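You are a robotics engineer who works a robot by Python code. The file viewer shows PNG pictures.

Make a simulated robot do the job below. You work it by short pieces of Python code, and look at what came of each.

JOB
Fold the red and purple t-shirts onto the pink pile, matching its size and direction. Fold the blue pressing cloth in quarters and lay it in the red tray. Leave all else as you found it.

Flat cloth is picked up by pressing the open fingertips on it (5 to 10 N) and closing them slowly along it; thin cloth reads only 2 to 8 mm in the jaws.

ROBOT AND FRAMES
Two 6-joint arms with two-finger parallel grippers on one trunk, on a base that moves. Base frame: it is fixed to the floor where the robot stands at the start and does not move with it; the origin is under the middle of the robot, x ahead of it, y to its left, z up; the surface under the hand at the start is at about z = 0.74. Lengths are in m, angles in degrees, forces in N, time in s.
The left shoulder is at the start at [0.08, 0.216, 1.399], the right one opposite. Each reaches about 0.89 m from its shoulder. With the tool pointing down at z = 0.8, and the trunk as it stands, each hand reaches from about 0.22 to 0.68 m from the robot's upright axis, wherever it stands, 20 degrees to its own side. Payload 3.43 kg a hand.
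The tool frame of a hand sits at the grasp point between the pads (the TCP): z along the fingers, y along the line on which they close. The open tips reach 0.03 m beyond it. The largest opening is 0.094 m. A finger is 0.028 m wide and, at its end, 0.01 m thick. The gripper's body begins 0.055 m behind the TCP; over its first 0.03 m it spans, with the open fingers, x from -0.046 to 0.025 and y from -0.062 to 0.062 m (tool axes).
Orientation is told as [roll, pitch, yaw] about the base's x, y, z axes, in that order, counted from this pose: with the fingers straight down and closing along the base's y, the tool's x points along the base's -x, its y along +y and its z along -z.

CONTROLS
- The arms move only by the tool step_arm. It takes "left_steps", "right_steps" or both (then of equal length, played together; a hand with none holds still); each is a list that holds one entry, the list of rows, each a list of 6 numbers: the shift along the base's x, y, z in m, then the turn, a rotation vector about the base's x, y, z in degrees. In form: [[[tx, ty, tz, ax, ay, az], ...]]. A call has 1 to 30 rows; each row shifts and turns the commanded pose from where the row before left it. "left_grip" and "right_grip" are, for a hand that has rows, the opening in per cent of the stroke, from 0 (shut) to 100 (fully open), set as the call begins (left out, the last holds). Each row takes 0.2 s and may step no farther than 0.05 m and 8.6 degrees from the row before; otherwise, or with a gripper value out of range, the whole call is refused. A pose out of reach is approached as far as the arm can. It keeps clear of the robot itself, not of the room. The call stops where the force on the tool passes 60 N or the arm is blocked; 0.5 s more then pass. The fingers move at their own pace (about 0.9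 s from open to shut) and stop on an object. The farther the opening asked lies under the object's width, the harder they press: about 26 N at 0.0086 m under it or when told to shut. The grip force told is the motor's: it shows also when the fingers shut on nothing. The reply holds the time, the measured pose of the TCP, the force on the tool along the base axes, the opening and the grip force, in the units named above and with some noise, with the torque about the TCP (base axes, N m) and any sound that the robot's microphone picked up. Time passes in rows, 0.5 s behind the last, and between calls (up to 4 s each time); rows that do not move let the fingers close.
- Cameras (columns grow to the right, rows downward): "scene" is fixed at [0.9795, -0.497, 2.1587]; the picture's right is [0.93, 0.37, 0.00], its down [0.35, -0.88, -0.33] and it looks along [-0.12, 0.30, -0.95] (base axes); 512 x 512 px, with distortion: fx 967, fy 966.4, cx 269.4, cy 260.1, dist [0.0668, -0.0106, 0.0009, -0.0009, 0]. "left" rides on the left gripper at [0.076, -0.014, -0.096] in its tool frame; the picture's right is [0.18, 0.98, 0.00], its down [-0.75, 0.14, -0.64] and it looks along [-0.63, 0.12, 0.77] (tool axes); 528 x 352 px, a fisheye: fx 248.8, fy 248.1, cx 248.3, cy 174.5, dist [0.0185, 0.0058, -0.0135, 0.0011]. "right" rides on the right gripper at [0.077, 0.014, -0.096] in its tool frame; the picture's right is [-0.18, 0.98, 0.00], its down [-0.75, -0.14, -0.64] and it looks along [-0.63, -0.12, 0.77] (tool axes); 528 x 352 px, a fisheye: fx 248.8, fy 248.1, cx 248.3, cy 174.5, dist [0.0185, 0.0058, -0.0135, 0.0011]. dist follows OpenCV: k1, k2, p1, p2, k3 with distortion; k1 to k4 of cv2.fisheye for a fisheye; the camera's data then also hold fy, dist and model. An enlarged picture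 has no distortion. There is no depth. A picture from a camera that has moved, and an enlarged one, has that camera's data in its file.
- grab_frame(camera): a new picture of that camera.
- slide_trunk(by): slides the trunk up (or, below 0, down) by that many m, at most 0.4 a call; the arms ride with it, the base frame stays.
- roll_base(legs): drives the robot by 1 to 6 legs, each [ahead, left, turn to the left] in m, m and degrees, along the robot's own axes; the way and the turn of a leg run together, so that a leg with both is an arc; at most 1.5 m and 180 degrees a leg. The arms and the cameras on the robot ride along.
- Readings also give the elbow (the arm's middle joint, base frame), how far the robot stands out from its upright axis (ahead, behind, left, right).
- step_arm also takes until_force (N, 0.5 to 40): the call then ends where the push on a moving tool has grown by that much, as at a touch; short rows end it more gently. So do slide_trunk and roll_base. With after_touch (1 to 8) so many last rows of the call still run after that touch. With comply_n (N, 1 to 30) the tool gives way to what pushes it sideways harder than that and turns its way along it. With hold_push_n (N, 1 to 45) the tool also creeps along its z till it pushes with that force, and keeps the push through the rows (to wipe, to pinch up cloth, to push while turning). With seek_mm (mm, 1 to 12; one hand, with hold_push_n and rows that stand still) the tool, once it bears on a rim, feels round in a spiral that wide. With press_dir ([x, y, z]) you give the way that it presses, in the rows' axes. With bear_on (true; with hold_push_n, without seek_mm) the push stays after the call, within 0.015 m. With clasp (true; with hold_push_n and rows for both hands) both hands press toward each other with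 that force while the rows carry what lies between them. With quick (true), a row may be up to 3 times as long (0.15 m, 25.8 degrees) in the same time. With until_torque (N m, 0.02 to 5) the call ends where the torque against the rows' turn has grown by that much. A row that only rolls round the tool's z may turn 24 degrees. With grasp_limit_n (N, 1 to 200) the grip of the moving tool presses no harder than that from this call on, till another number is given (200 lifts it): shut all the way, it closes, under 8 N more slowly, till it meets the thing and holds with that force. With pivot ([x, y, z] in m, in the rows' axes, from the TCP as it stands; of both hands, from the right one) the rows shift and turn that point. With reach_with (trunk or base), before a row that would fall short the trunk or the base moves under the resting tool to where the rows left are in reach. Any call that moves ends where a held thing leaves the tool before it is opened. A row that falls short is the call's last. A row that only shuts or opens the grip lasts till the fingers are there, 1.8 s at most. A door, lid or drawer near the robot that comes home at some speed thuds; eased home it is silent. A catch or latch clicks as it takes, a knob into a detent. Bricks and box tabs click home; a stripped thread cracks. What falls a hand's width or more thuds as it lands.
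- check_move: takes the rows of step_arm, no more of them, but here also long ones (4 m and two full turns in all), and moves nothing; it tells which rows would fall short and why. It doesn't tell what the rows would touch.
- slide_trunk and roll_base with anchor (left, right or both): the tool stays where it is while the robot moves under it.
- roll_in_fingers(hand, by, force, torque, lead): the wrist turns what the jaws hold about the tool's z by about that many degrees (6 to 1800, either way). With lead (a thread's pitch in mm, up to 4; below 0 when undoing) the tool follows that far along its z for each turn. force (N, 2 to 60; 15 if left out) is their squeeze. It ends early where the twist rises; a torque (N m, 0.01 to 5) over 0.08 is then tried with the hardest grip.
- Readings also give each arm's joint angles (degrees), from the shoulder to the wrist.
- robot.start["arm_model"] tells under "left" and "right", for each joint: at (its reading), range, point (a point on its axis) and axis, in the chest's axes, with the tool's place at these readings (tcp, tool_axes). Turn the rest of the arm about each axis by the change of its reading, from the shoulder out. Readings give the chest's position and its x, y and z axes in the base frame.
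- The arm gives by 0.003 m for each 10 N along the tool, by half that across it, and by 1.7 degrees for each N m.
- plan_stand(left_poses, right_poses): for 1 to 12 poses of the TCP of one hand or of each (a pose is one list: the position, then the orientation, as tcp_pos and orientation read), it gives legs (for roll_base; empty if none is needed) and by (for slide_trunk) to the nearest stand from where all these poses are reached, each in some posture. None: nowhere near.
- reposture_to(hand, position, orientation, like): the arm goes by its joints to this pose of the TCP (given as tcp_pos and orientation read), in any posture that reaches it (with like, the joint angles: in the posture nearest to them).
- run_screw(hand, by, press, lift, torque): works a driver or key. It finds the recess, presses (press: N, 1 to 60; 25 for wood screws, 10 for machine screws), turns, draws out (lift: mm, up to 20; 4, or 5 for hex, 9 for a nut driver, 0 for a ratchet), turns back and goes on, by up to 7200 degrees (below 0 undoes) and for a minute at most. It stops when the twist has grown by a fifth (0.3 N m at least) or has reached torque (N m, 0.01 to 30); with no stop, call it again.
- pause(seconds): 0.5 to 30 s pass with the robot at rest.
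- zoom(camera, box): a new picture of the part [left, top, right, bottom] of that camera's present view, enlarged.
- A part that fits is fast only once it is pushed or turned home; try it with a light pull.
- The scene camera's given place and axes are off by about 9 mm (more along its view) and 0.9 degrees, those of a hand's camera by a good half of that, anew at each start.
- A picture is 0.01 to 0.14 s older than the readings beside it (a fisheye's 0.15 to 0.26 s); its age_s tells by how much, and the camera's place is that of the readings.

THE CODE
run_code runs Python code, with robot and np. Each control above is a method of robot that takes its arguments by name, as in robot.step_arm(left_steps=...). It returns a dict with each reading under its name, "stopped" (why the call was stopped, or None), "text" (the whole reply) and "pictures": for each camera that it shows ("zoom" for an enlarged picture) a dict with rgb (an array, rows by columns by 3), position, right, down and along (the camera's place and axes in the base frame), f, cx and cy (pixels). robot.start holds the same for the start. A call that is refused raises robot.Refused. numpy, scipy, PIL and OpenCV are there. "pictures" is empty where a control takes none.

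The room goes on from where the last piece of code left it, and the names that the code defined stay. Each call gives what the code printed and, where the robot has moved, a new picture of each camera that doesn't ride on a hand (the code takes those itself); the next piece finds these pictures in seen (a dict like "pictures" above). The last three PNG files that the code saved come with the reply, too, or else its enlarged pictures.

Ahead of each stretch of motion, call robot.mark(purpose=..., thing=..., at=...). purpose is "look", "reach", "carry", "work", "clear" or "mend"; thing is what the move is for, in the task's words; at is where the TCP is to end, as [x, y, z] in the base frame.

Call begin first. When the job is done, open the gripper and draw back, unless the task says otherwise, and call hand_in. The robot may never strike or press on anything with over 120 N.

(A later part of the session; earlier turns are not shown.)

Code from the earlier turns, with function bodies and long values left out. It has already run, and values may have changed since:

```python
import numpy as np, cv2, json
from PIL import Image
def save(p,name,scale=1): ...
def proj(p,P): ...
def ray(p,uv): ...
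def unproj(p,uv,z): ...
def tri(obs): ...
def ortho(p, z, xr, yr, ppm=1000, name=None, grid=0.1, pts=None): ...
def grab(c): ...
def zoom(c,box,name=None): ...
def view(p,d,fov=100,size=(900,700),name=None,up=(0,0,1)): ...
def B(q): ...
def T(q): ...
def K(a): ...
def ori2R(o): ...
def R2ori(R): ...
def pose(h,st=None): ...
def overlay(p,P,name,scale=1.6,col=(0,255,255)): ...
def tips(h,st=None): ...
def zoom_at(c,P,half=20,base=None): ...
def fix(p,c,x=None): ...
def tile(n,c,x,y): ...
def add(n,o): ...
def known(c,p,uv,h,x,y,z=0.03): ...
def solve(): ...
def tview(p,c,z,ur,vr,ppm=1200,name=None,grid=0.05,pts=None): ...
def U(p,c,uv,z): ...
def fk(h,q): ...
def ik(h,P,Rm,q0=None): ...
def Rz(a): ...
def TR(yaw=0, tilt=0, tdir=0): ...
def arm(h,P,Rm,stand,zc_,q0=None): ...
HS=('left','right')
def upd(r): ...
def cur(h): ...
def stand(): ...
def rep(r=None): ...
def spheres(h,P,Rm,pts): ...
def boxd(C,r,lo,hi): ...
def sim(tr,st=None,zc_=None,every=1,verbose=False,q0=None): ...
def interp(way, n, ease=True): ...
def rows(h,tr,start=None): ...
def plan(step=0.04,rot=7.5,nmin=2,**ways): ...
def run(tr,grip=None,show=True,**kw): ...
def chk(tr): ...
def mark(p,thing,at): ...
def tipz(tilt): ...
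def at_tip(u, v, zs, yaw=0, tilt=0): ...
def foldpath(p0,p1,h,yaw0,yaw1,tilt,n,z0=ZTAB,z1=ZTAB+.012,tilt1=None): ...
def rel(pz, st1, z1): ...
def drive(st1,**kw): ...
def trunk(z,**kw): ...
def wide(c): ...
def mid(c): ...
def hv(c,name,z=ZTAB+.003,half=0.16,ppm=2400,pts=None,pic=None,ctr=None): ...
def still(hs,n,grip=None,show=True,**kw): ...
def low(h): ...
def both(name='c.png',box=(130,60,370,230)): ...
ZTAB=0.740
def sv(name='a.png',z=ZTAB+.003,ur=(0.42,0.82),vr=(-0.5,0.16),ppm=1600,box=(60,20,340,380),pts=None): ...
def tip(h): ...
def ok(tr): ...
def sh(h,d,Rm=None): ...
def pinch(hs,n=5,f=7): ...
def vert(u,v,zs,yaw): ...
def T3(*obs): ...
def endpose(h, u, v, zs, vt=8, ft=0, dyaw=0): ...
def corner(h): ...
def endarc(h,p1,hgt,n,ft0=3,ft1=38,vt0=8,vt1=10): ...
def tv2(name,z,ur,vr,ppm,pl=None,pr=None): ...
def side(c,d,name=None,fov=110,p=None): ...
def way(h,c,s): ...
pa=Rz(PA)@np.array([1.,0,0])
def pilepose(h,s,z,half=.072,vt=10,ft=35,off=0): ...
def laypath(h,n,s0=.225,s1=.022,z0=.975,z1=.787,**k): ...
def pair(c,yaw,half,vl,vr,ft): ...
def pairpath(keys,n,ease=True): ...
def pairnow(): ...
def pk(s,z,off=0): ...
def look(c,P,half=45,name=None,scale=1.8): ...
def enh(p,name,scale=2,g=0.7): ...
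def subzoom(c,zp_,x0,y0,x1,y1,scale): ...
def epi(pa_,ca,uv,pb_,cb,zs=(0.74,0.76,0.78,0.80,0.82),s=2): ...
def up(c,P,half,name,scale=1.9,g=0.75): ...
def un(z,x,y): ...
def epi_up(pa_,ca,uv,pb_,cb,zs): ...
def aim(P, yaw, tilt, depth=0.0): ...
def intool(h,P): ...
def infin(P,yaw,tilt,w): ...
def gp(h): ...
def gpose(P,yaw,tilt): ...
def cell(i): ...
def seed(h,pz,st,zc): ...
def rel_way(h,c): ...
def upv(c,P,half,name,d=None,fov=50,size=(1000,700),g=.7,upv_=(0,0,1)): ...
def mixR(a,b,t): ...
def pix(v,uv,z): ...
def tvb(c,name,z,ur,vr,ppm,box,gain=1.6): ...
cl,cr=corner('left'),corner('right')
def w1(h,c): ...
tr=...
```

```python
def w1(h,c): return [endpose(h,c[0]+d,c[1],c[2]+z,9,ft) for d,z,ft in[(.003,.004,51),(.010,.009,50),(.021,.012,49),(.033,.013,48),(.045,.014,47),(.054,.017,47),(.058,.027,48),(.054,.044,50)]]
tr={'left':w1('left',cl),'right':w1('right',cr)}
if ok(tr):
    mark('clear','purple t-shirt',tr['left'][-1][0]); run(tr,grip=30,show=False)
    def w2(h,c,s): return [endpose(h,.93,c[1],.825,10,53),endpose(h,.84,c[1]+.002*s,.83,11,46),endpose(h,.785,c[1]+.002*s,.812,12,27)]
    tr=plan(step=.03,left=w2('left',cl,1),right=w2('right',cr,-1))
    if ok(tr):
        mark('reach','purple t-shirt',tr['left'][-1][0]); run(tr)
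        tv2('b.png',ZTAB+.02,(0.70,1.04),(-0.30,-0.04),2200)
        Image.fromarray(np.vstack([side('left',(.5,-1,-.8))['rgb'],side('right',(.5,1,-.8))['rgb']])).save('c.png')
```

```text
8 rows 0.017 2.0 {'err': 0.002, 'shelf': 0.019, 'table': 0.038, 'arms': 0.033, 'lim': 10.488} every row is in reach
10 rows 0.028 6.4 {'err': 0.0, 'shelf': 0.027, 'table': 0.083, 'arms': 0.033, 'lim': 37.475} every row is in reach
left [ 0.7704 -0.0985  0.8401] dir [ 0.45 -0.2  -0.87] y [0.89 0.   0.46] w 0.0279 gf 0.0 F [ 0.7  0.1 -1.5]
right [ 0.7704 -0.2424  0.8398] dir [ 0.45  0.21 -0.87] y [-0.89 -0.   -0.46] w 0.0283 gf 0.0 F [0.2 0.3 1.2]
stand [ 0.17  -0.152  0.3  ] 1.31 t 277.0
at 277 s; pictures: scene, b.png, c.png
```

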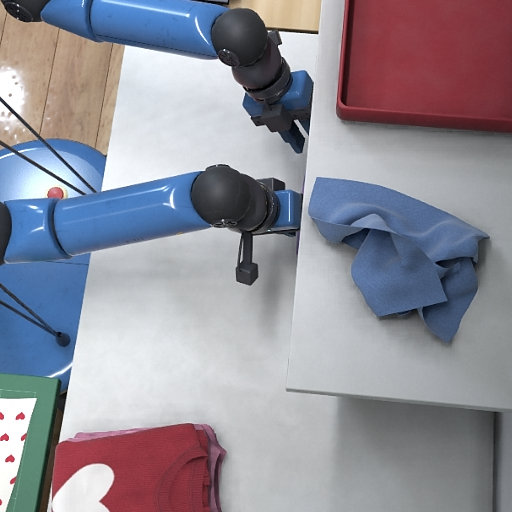

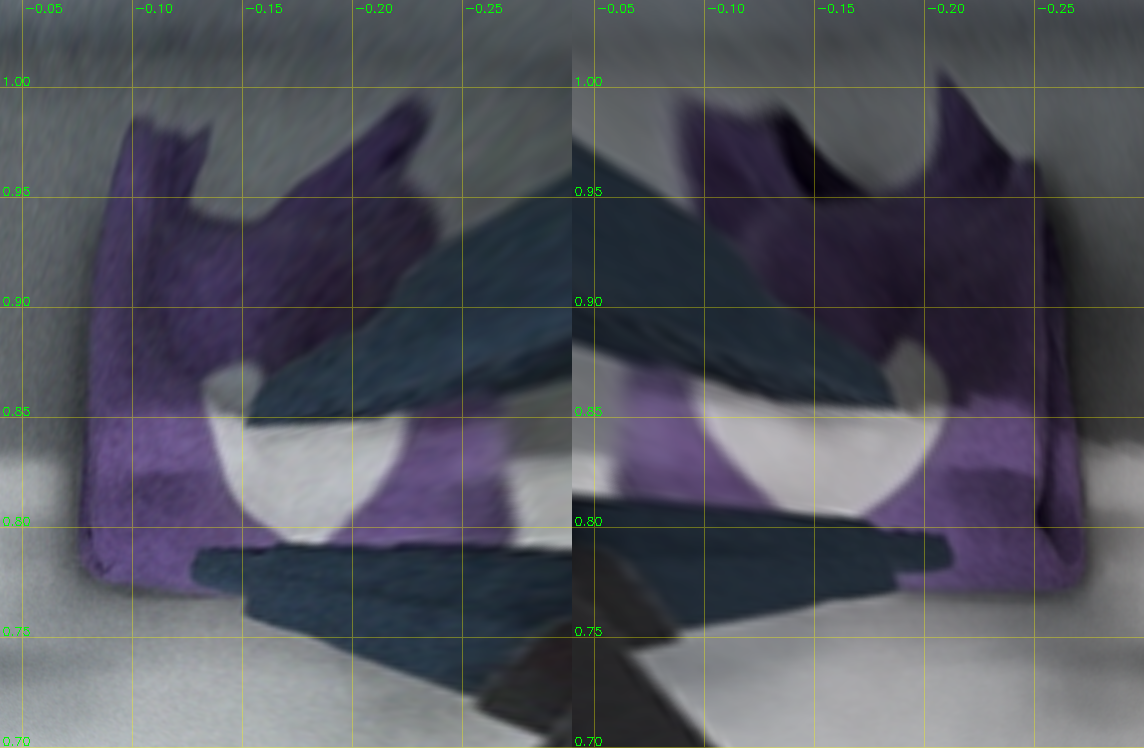

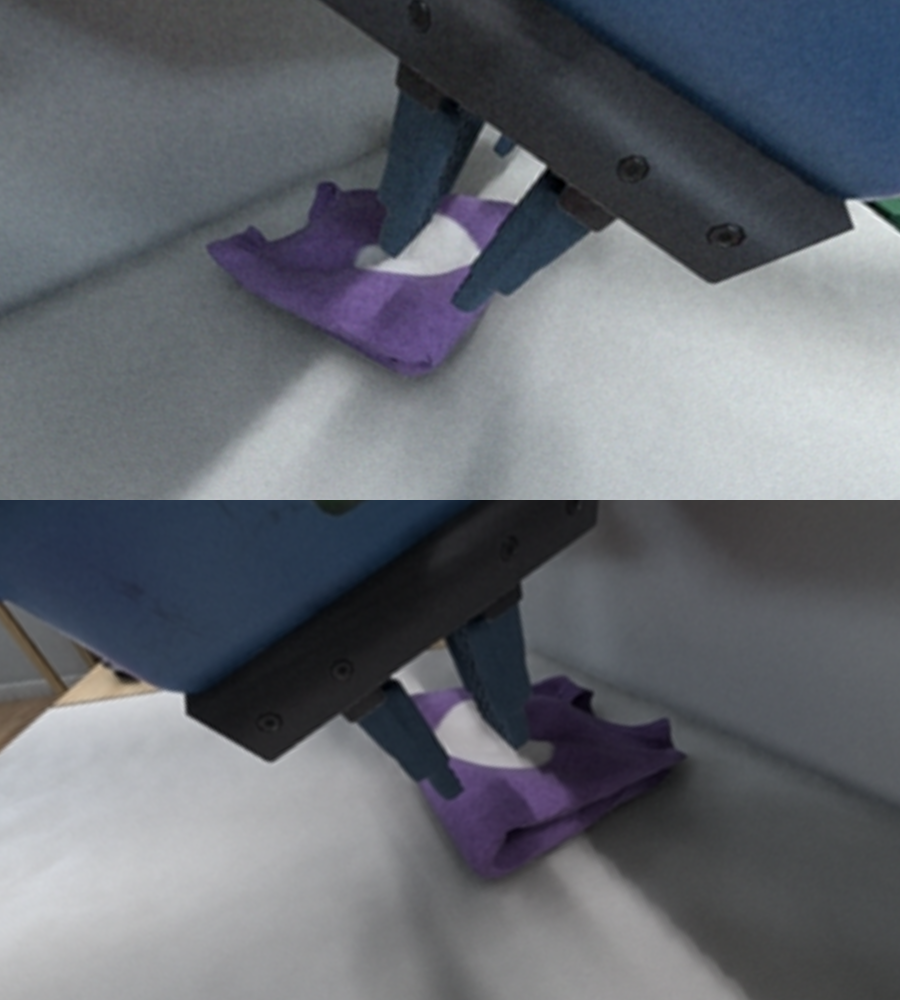

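```python
gL=endpose('left',.789,-.095,ZTAB+.014,15,18); gR=endpose('right',.789,-.245,ZTAB+.014,12,18)
tr=plan(step=.016,left=[endpose('left',.786,-.095,ZTAB+.045,14,21),gL],right=[endpose('right',.786,-.245,ZTAB+.045,12,21),gR])
if ok(tr):
    mark('reach','purple t-shirt',gL[0]); run(tr,grip=56,show=False); pinch(HS,6); both(box=(110,30,400,250))
    Image.fromarray(np.vstack([side('left',(.5,-1,-.8))['rgb'],side('right',(.5,1,-.8))['rgb']])).save('b.png')
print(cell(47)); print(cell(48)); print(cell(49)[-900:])
```

```text
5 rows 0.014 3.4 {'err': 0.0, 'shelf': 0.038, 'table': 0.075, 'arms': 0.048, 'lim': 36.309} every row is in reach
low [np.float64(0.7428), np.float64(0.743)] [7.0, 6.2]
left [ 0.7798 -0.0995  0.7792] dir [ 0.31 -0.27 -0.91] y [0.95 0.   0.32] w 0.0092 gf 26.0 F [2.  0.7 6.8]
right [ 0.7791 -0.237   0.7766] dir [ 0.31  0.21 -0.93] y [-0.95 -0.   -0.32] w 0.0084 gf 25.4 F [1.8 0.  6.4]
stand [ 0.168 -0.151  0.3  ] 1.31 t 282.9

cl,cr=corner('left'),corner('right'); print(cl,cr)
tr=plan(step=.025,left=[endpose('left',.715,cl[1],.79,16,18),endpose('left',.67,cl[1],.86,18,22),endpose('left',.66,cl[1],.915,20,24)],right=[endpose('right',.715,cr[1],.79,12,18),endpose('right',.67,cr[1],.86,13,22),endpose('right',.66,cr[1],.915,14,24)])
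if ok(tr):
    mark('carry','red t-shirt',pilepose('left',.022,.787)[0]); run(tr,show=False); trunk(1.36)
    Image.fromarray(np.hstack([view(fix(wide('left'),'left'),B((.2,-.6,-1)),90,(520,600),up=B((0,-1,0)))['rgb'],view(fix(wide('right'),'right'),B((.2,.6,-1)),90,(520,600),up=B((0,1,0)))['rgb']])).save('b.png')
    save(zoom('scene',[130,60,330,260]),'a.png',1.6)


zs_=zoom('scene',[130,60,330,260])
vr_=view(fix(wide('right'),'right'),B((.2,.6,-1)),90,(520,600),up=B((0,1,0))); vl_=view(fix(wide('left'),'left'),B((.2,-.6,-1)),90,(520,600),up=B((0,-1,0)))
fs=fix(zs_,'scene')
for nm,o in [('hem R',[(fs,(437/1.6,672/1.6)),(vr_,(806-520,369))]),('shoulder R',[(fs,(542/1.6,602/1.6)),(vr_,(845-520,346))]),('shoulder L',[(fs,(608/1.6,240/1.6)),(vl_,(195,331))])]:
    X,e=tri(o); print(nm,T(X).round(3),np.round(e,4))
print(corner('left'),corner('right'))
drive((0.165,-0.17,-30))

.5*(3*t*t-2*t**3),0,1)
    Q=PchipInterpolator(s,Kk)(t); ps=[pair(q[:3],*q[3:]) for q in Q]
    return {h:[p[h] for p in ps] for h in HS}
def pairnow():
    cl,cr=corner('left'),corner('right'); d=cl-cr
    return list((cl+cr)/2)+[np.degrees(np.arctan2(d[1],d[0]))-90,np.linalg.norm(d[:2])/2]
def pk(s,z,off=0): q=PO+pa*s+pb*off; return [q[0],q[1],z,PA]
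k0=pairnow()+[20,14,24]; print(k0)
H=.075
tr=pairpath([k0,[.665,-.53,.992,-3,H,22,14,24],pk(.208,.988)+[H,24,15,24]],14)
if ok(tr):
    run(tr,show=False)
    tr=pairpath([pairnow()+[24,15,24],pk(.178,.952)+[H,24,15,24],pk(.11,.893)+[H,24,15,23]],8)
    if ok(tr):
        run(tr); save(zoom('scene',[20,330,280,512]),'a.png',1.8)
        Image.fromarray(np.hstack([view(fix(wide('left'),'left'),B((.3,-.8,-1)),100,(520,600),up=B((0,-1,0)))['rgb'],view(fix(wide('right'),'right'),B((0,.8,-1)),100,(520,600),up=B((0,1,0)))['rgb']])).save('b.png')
at 283 s; pictures: scene, c.png, b.png
```

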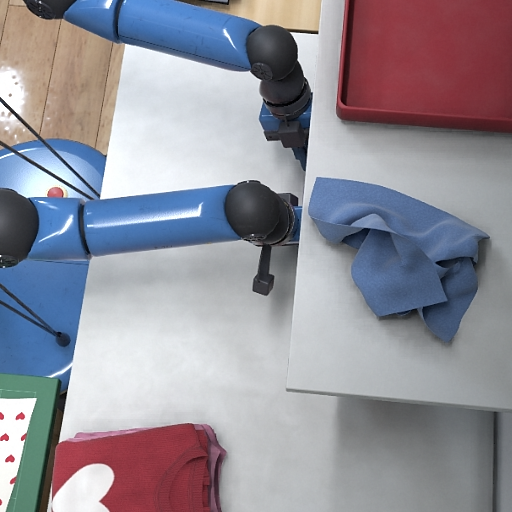

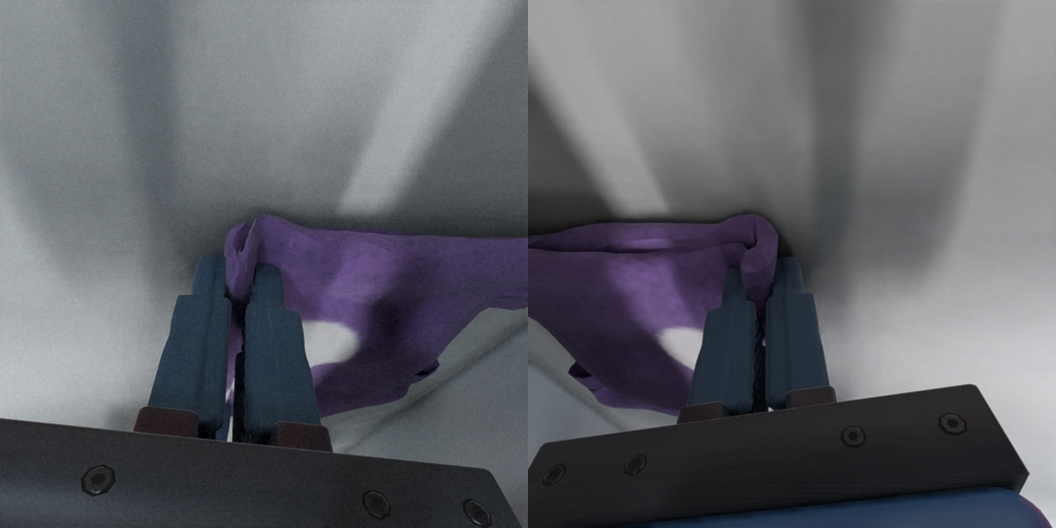

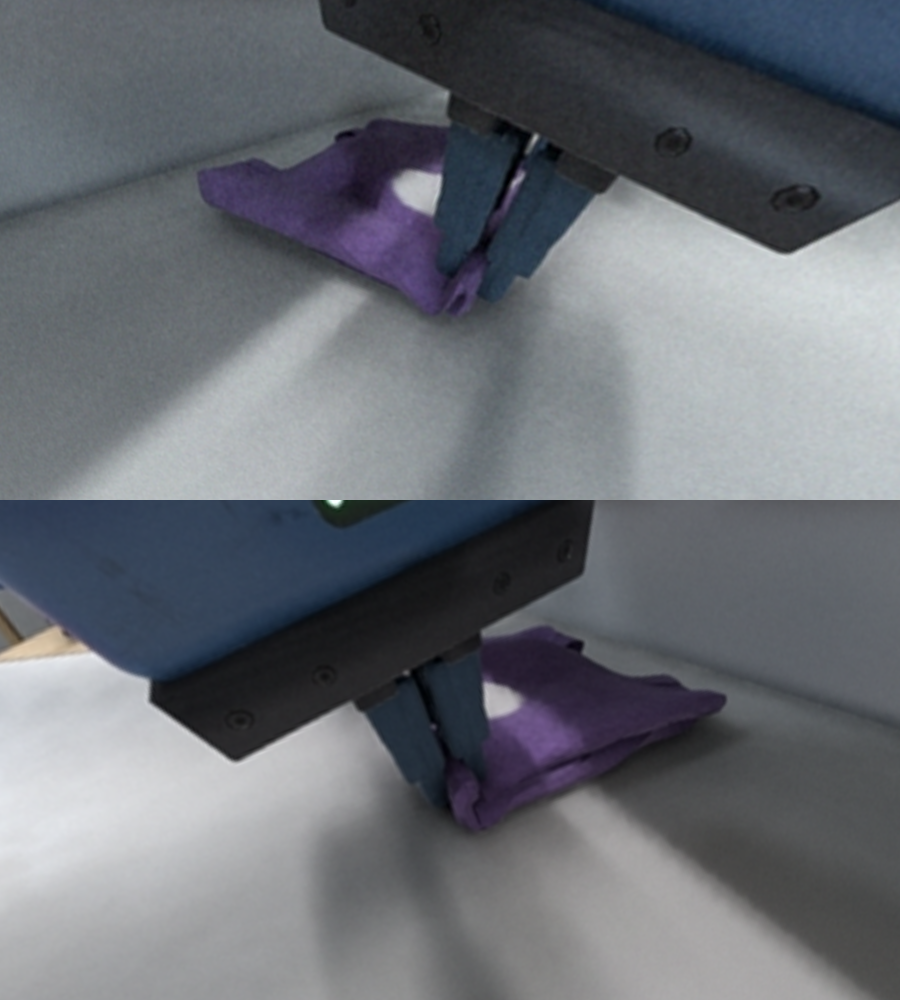

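```python
cl,cr=corner('left'),corner('right'); print(cl,cr)
tr=plan(step=.03,left=[endpose('left',.735,cl[1],.795,16,19),endpose('left',.68,cl[1],.875,18,22),endpose('left',.66,cl[1],.94,20,24)],right=[endpose('right',.735,cr[1],.795,12,19),endpose('right',.68,cr[1],.875,13,22),endpose('right',.66,cr[1],.94,14,24)])
if ok(tr):
    mark('carry','purple t-shirt',pilepose('left',.026,.815)[0]); run(tr,show=False); trunk(1.39)
    vr_=view(fix(wide('right'),'right'),B((.2,.6,-1)),90,(520,600),up=B((0,1,0))); vl_=view(fix(wide('left'),'left'),B((.2,-.6,-1)),90,(520,600),up=B((0,-1,0)))
    Image.fromarray(np.hstack([vl_['rgb'],vr_['rgb']])).save('b.png')
    zs_=zoom('scene',[130,60,330,260]); save(zs_,'a.png',1.6)
    zp=sv('c.png',z=.80,ur=(.44,.76),vr=(-.72,-.48),ppm=3000,box=(30,380,260,512))
```

```text
[ 0.79006932 -0.09453985  0.74834352] [ 0.78944633 -0.24390448  0.74614244]
11 rows 0.028 1.0 {'err': 0.0, 'shelf': 0.052, 'table': 0.076, 'arms': 0.052, 'lim': 6.917} every row is in reach
left [ 0.6463 -0.0975  1.0449] dir [ 0.37 -0.34 -0.86] y [ 0.92 -0.    0.4 ] w 0.0082 gf 26.0 F [-0.2  0.3 -1.1]
right [ 0.647  -0.2386  1.0452] dir [ 0.38  0.24 -0.89] y [-0.92 -0.   -0.4 ] w 0.0082 gf 24.3 F [1.8 1.3 0.5]
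stand [ 0.17  -0.152  0.3  ] 1.39 t 287.8
at 289 s; pictures: scene, b.png, a.png, c.png
```

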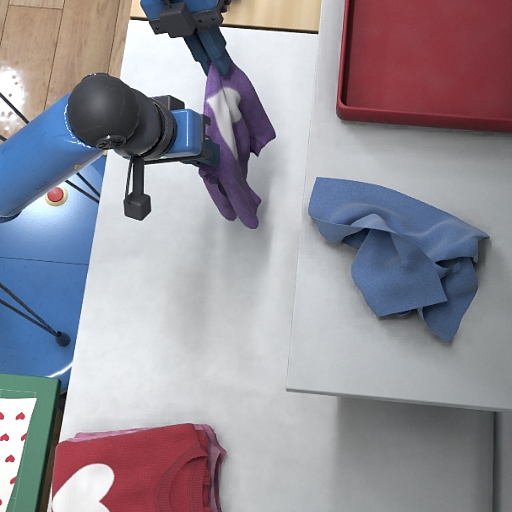

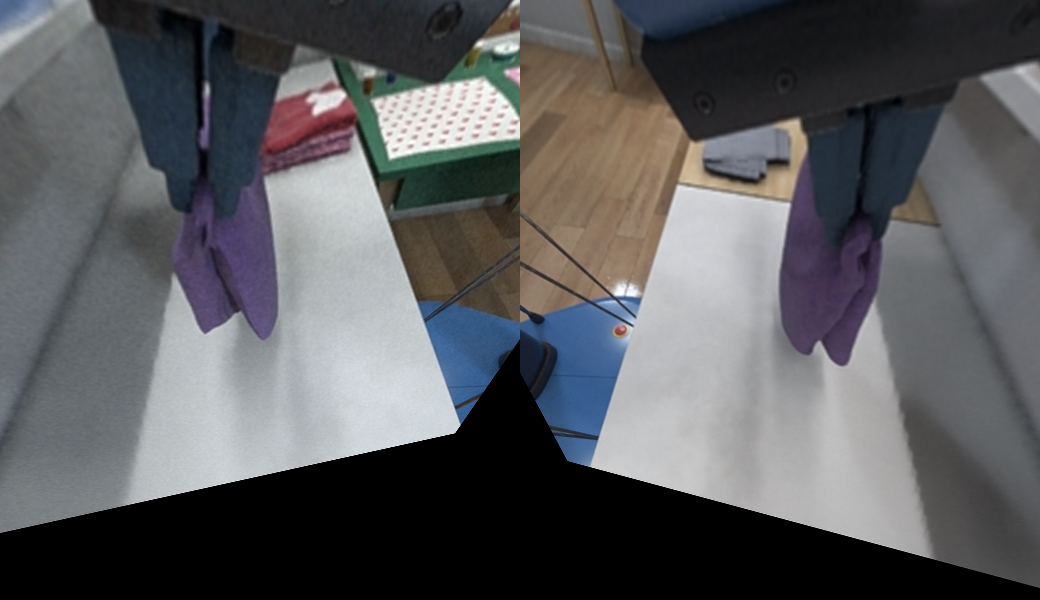

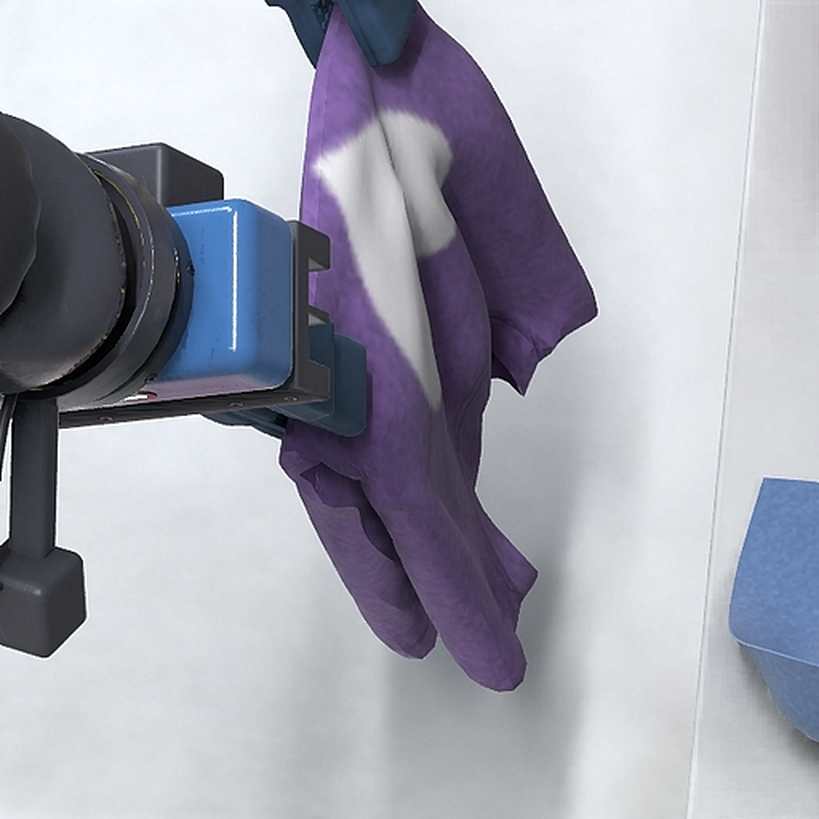

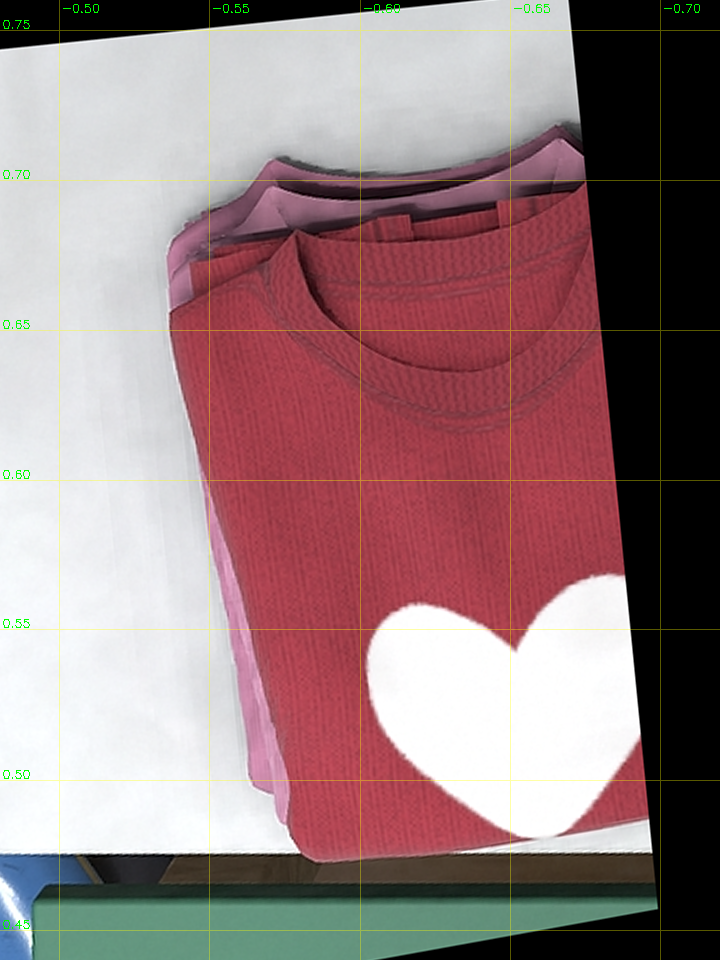

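```python
r=drive((0.165,-0.17,-30))
k0=pairnow()+[20,14,24]; print(np.round(k0,3))
H=.0755; OF=.003
tr=pairpath([k0,[.668,-.53,1.02,-3,H,22,14,24],pk(.208,1.012,OF)+[H,24,15,24],pk(.185,.978,OF)+[H,24,15,24],pk(.122,.918,OF)+[H,24,15,23]],22)
if not r['stopped'] and ok(tr):
    run(tr); save(zoom('scene',[20,330,280,512]),'a.png',1.8)
    Image.fromarray(np.hstack([view(fix(wide('left'),'left'),B((.3,-.8,-1)),100,(520,600),up=B((0,-1,0)))['rgb'],view(fix(wide('right'),'right'),B((0,.8,-1)),100,(520,600),up=B((0,1,0)))['rgb']])).save('b.png')
```

```text
left [ 0.6044 -0.3626  1.0453] dir [ 0.15 -0.48 -0.87] y [ 0.79 -0.47  0.4 ] w 0.008 gf 26.1 F [-0.8 -0.8 -1.8]
right [ 0.5343 -0.4848  1.0459] dir [ 0.45  0.02 -0.89] y [-0.8   0.46 -0.39] w 0.008 gf 24.4 F [ 0.7  1.  -0.4]
stand [  0.166  -0.17  -30.1  ] 1.39 t 290.6
[  0.58   -0.432   1.016 -29.982   0.075  20.     14.     24.   ]
22 rows 0.026 3.9 {'err': 0.0, 'shelf': 0.049, 'table': 0.228, 'arms': 0.068, 'lim': 7.655} every row is in reach
left [ 0.5814 -0.5584  0.9485] dir [ 0.43 -0.34 -0.84] y [0.9  0.16 0.4 ] w 0.0078 gf 26.4 F [ 1.5 -0.7 -0.7]
right [ 0.6079 -0.7018  0.9479] dir [ 0.32  0.32 -0.89] y [-0.91 -0.17 -0.39] w 0.008 gf 24.1 F [-0.5  1.1  1.4]
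stand [  0.165  -0.171 -30.1  ] 1.39 t 296.5
at 297 s; pictures: scene, a.png, b.png
```

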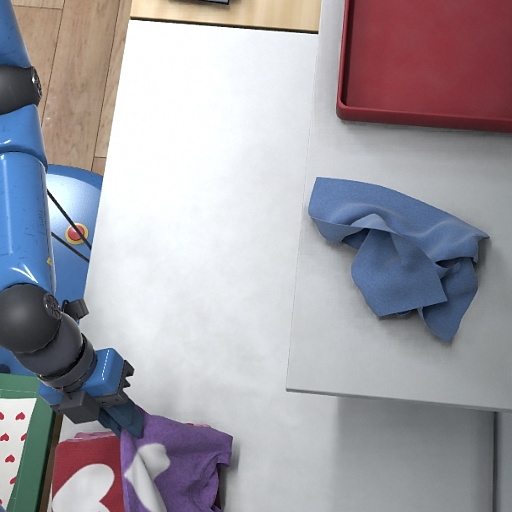

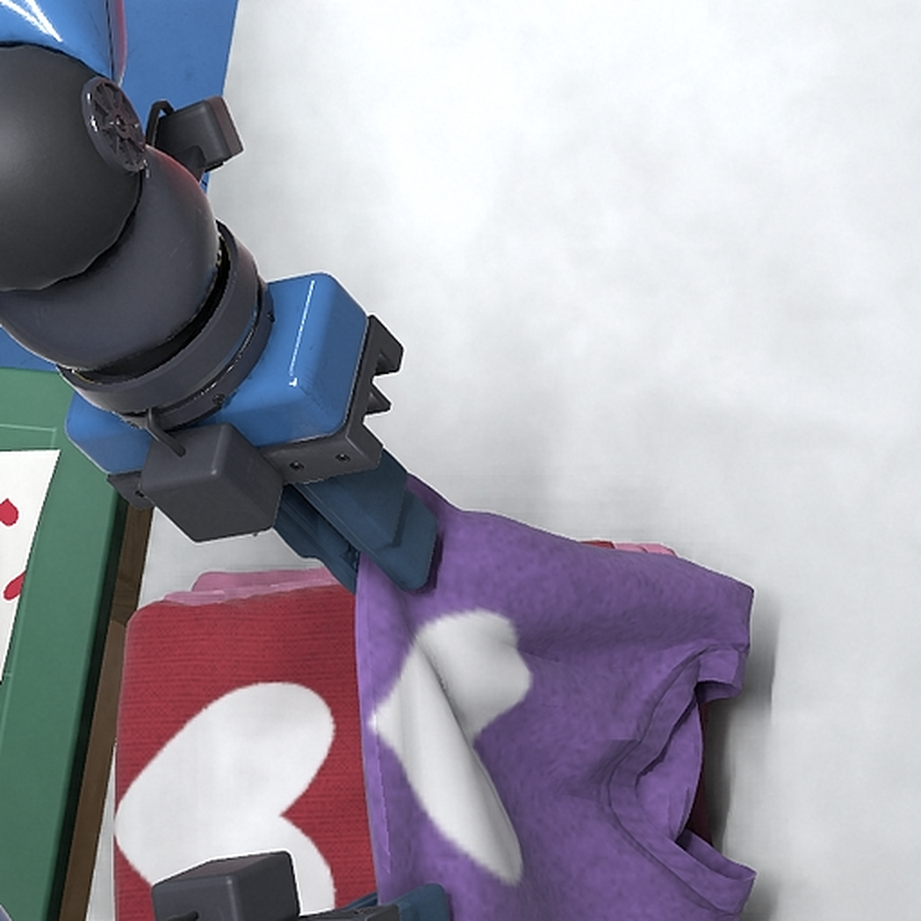

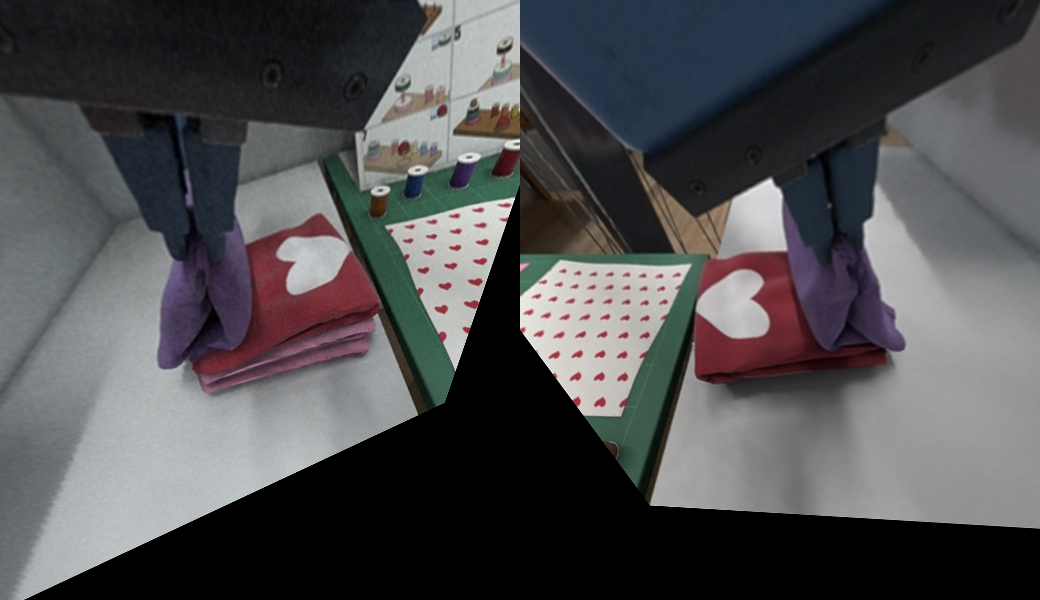

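```python
tr=pairpath([pairnow()+[24,15,23],pk(.058,.862,OF)+[H+.001,24,15,22],pk(.026,.817,OF)+[H+.001,24,15,22]],9)
if ok(tr):
    run(tr)
    Image.fromarray(np.hstack([view(fix(wide('left'),'left'),B((.4,-1,-1)),110,(620,500))['rgb'],view(fix(wide('right'),'right'),B((.1,1,-1)),110,(620,500))['rgb']])).save('b.png')
    p=sv('a.png',z=.82,ur=(.44,.76),vr=(-.72,-.48),ppm=3000,box=(30,380,260,512))
```

```text
9 rows 0.019 0.6 {'err': 0.0, 'shelf': 0.17, 'table': 0.124, 'arms': 0.045, 'lim': 17.958} every row is in reach
left [ 0.4884 -0.5753  0.8478] dir [ 0.41 -0.34 -0.85] y [0.91 0.17 0.37] w 0.008 gf 26.0 F [ 1.1 -0.3 -1.2]
right [ 0.5156 -0.7193  0.8472] dir [ 0.31  0.32 -0.89] y [-0.91 -0.17 -0.38] w 0.008 gf 23.9 F [0.1 1.4 2.3]
stand [  0.165  -0.171 -30.1  ] 1.39 t 299.4
at 299 s; pictures: scene, b.png, a.png
```

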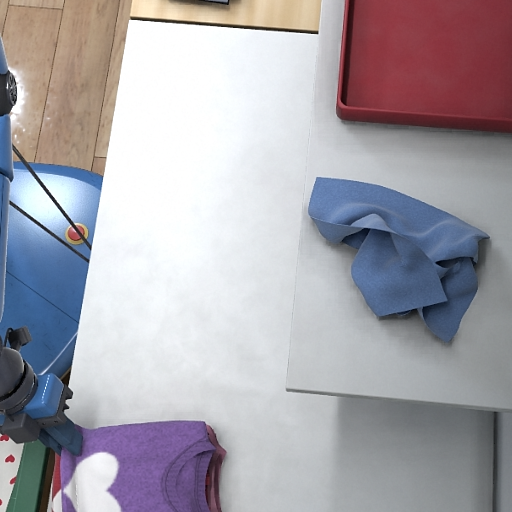

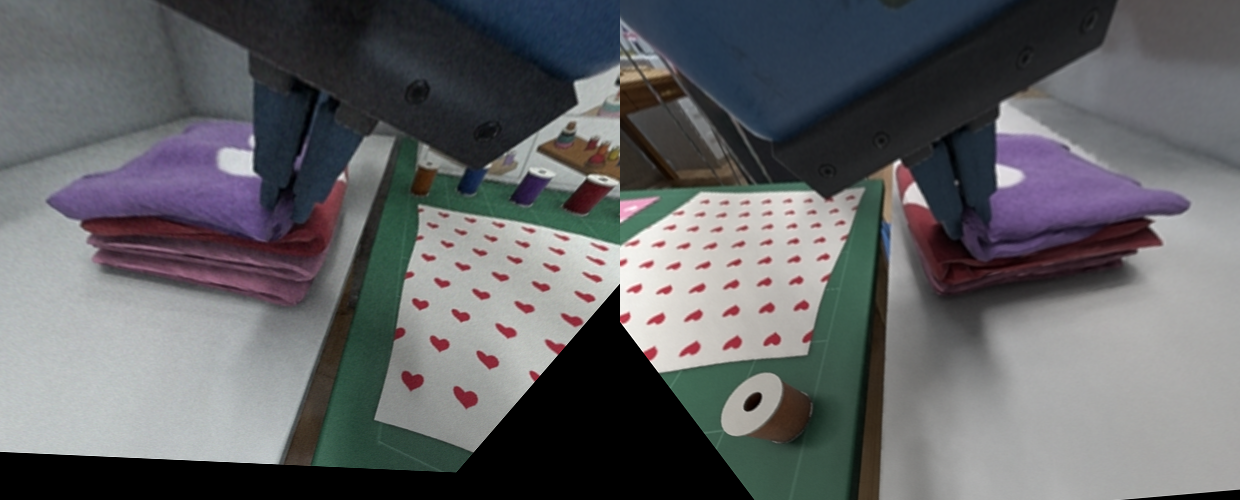

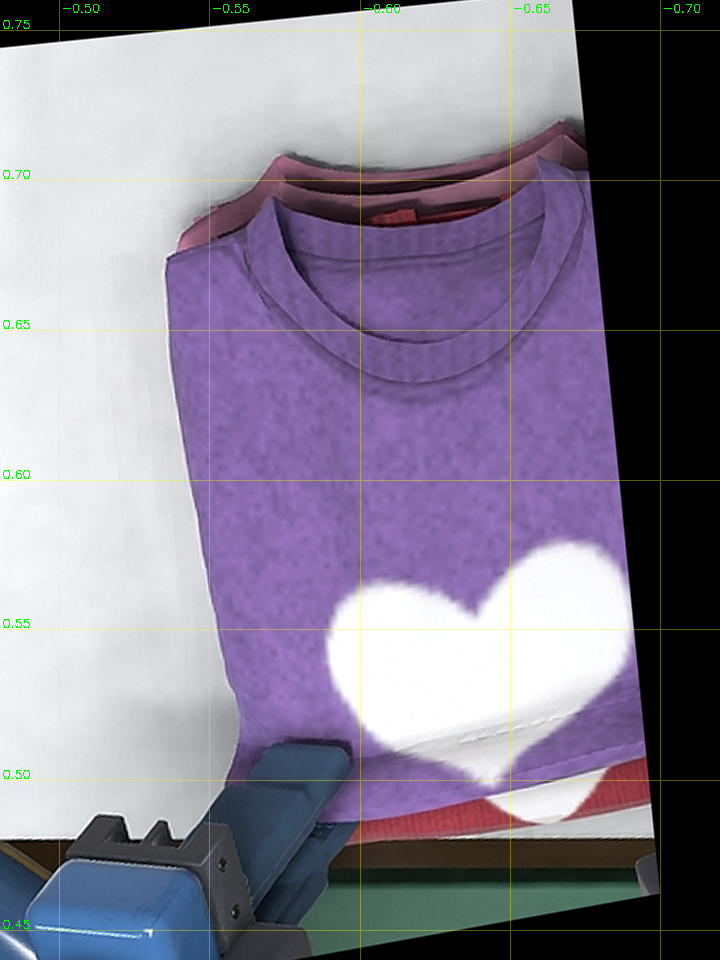

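```python
mark('clear','purple t-shirt',cur('left')[0]+np.array([0,.02,.09]))
run({h:[sh(h,pa*.002+np.array([0,0,.003])),sh(h,pa*.003+np.array([0,0,.005])),sh(h,pa*.003+np.array([0,0,.007])),sh(h,pa*.001+np.array([0,0,.014])),sh(h,-pa*.003+np.array([0,0,.032])),sh(h,np.array([-.003,.005,.06])),sh(h,np.array([.0,.02,.09]))] for h in HS},grip=38)
vl_=view(fix(wide('left'),'left'),B((.4,-1,-1.3)),100,(620,500)); vr_=view(fix(wide('right'),'right'),B((.3,.6,-1.3)),100,(620,500),up=B((0,1,1)))
Image.fromarray(np.hstack([vl_['rgb'],vr_['rgb']])).save('b.png')
p=sv('a.png',z=.825,ur=(.44,.76),vr=(-.72,-.48),ppm=3000,box=(30,380,260,512))
tv2('c.png',.825,(.44,.76),(-.78,-.50),2200)
```

```text
left [ 0.4883 -0.5549  0.9372] dir [ 0.41 -0.34 -0.85] y [0.91 0.18 0.37] w 0.0359 gf 0.1 F [ 1.6  0.9 -2.2]
right [ 0.5155 -0.6999  0.9368] dir [ 0.31  0.32 -0.9 ] y [-0.91 -0.16 -0.37] w 0.0359 gf 0.1 F [ 0.6  0.3 -0.8]
stand [  0.165  -0.172 -30.1  ] 1.39 t 301.4
at 301 s; pictures: scene, b.png, a.png, c.png
```

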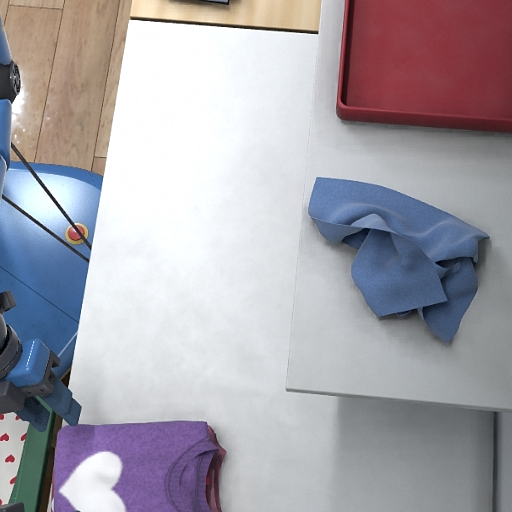

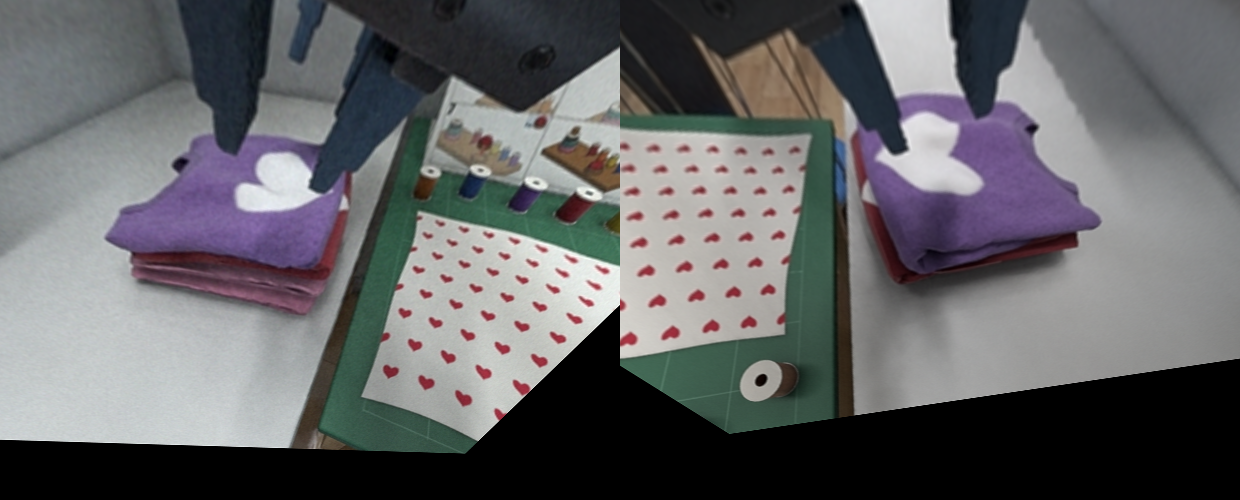

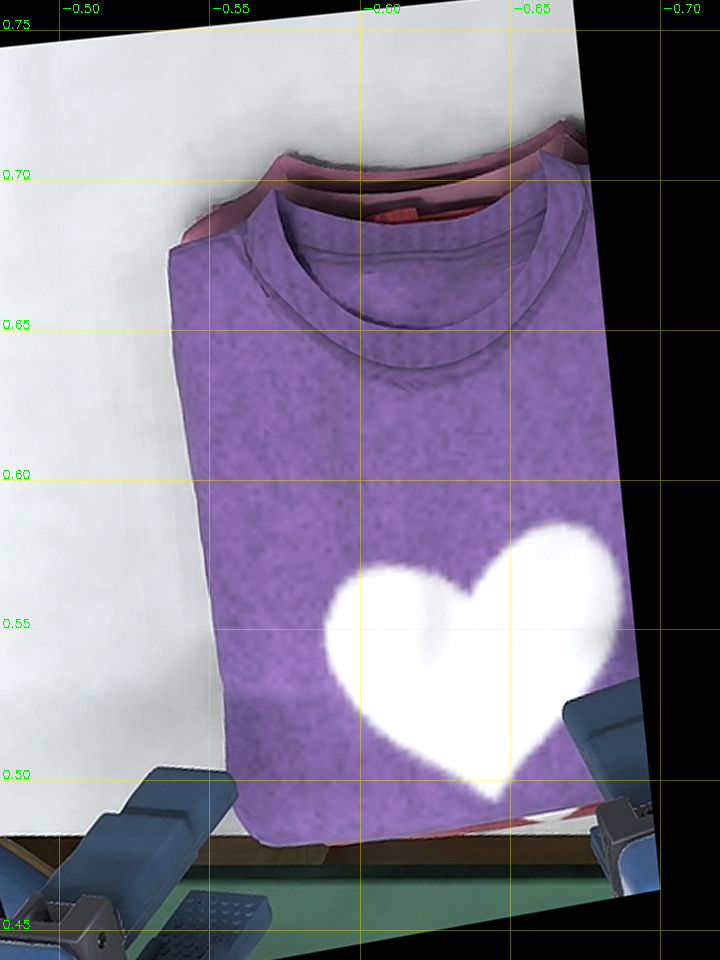

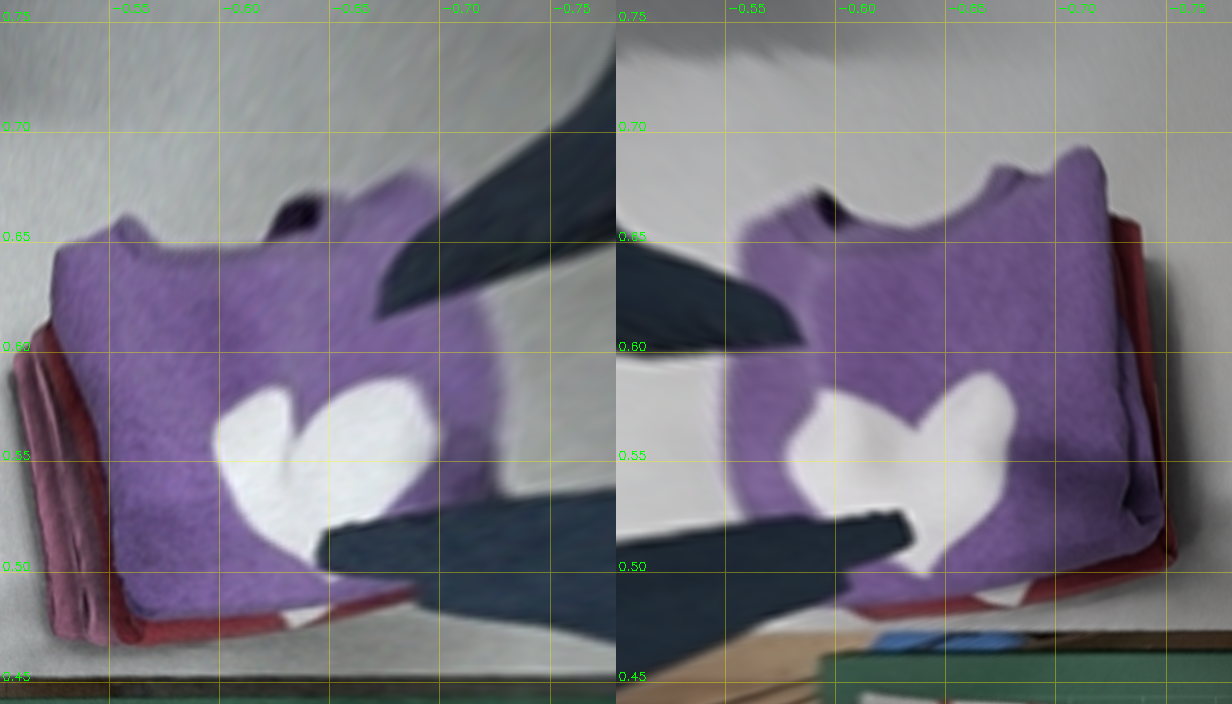

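```python
zb=zoom('scene',[298,160,502,364]); enh(zb,'_e.png',1,1); a=zb['rgb'].astype(np.float32)/255
Image.fromarray(cv2.resize((np.clip(a*1.35,0,1)**.9*255).astype(np.uint8),None,fx=2,fy=2,interpolation=cv2.INTER_CUBIC)).save('a.png')
import os; os.remove('_e.png')
tview(zb,'scene',1.07,(.76,1.04),(-.50,-.22),3400,'b.png')
zt=zoom('scene',[300,0,512,200]); tview(zt,'scene',1.095,(.76,1.12),(-.25,0.05),2400,'c.png')
```

```text
at 301 s; pictures: a.png, b.png, c.png
```

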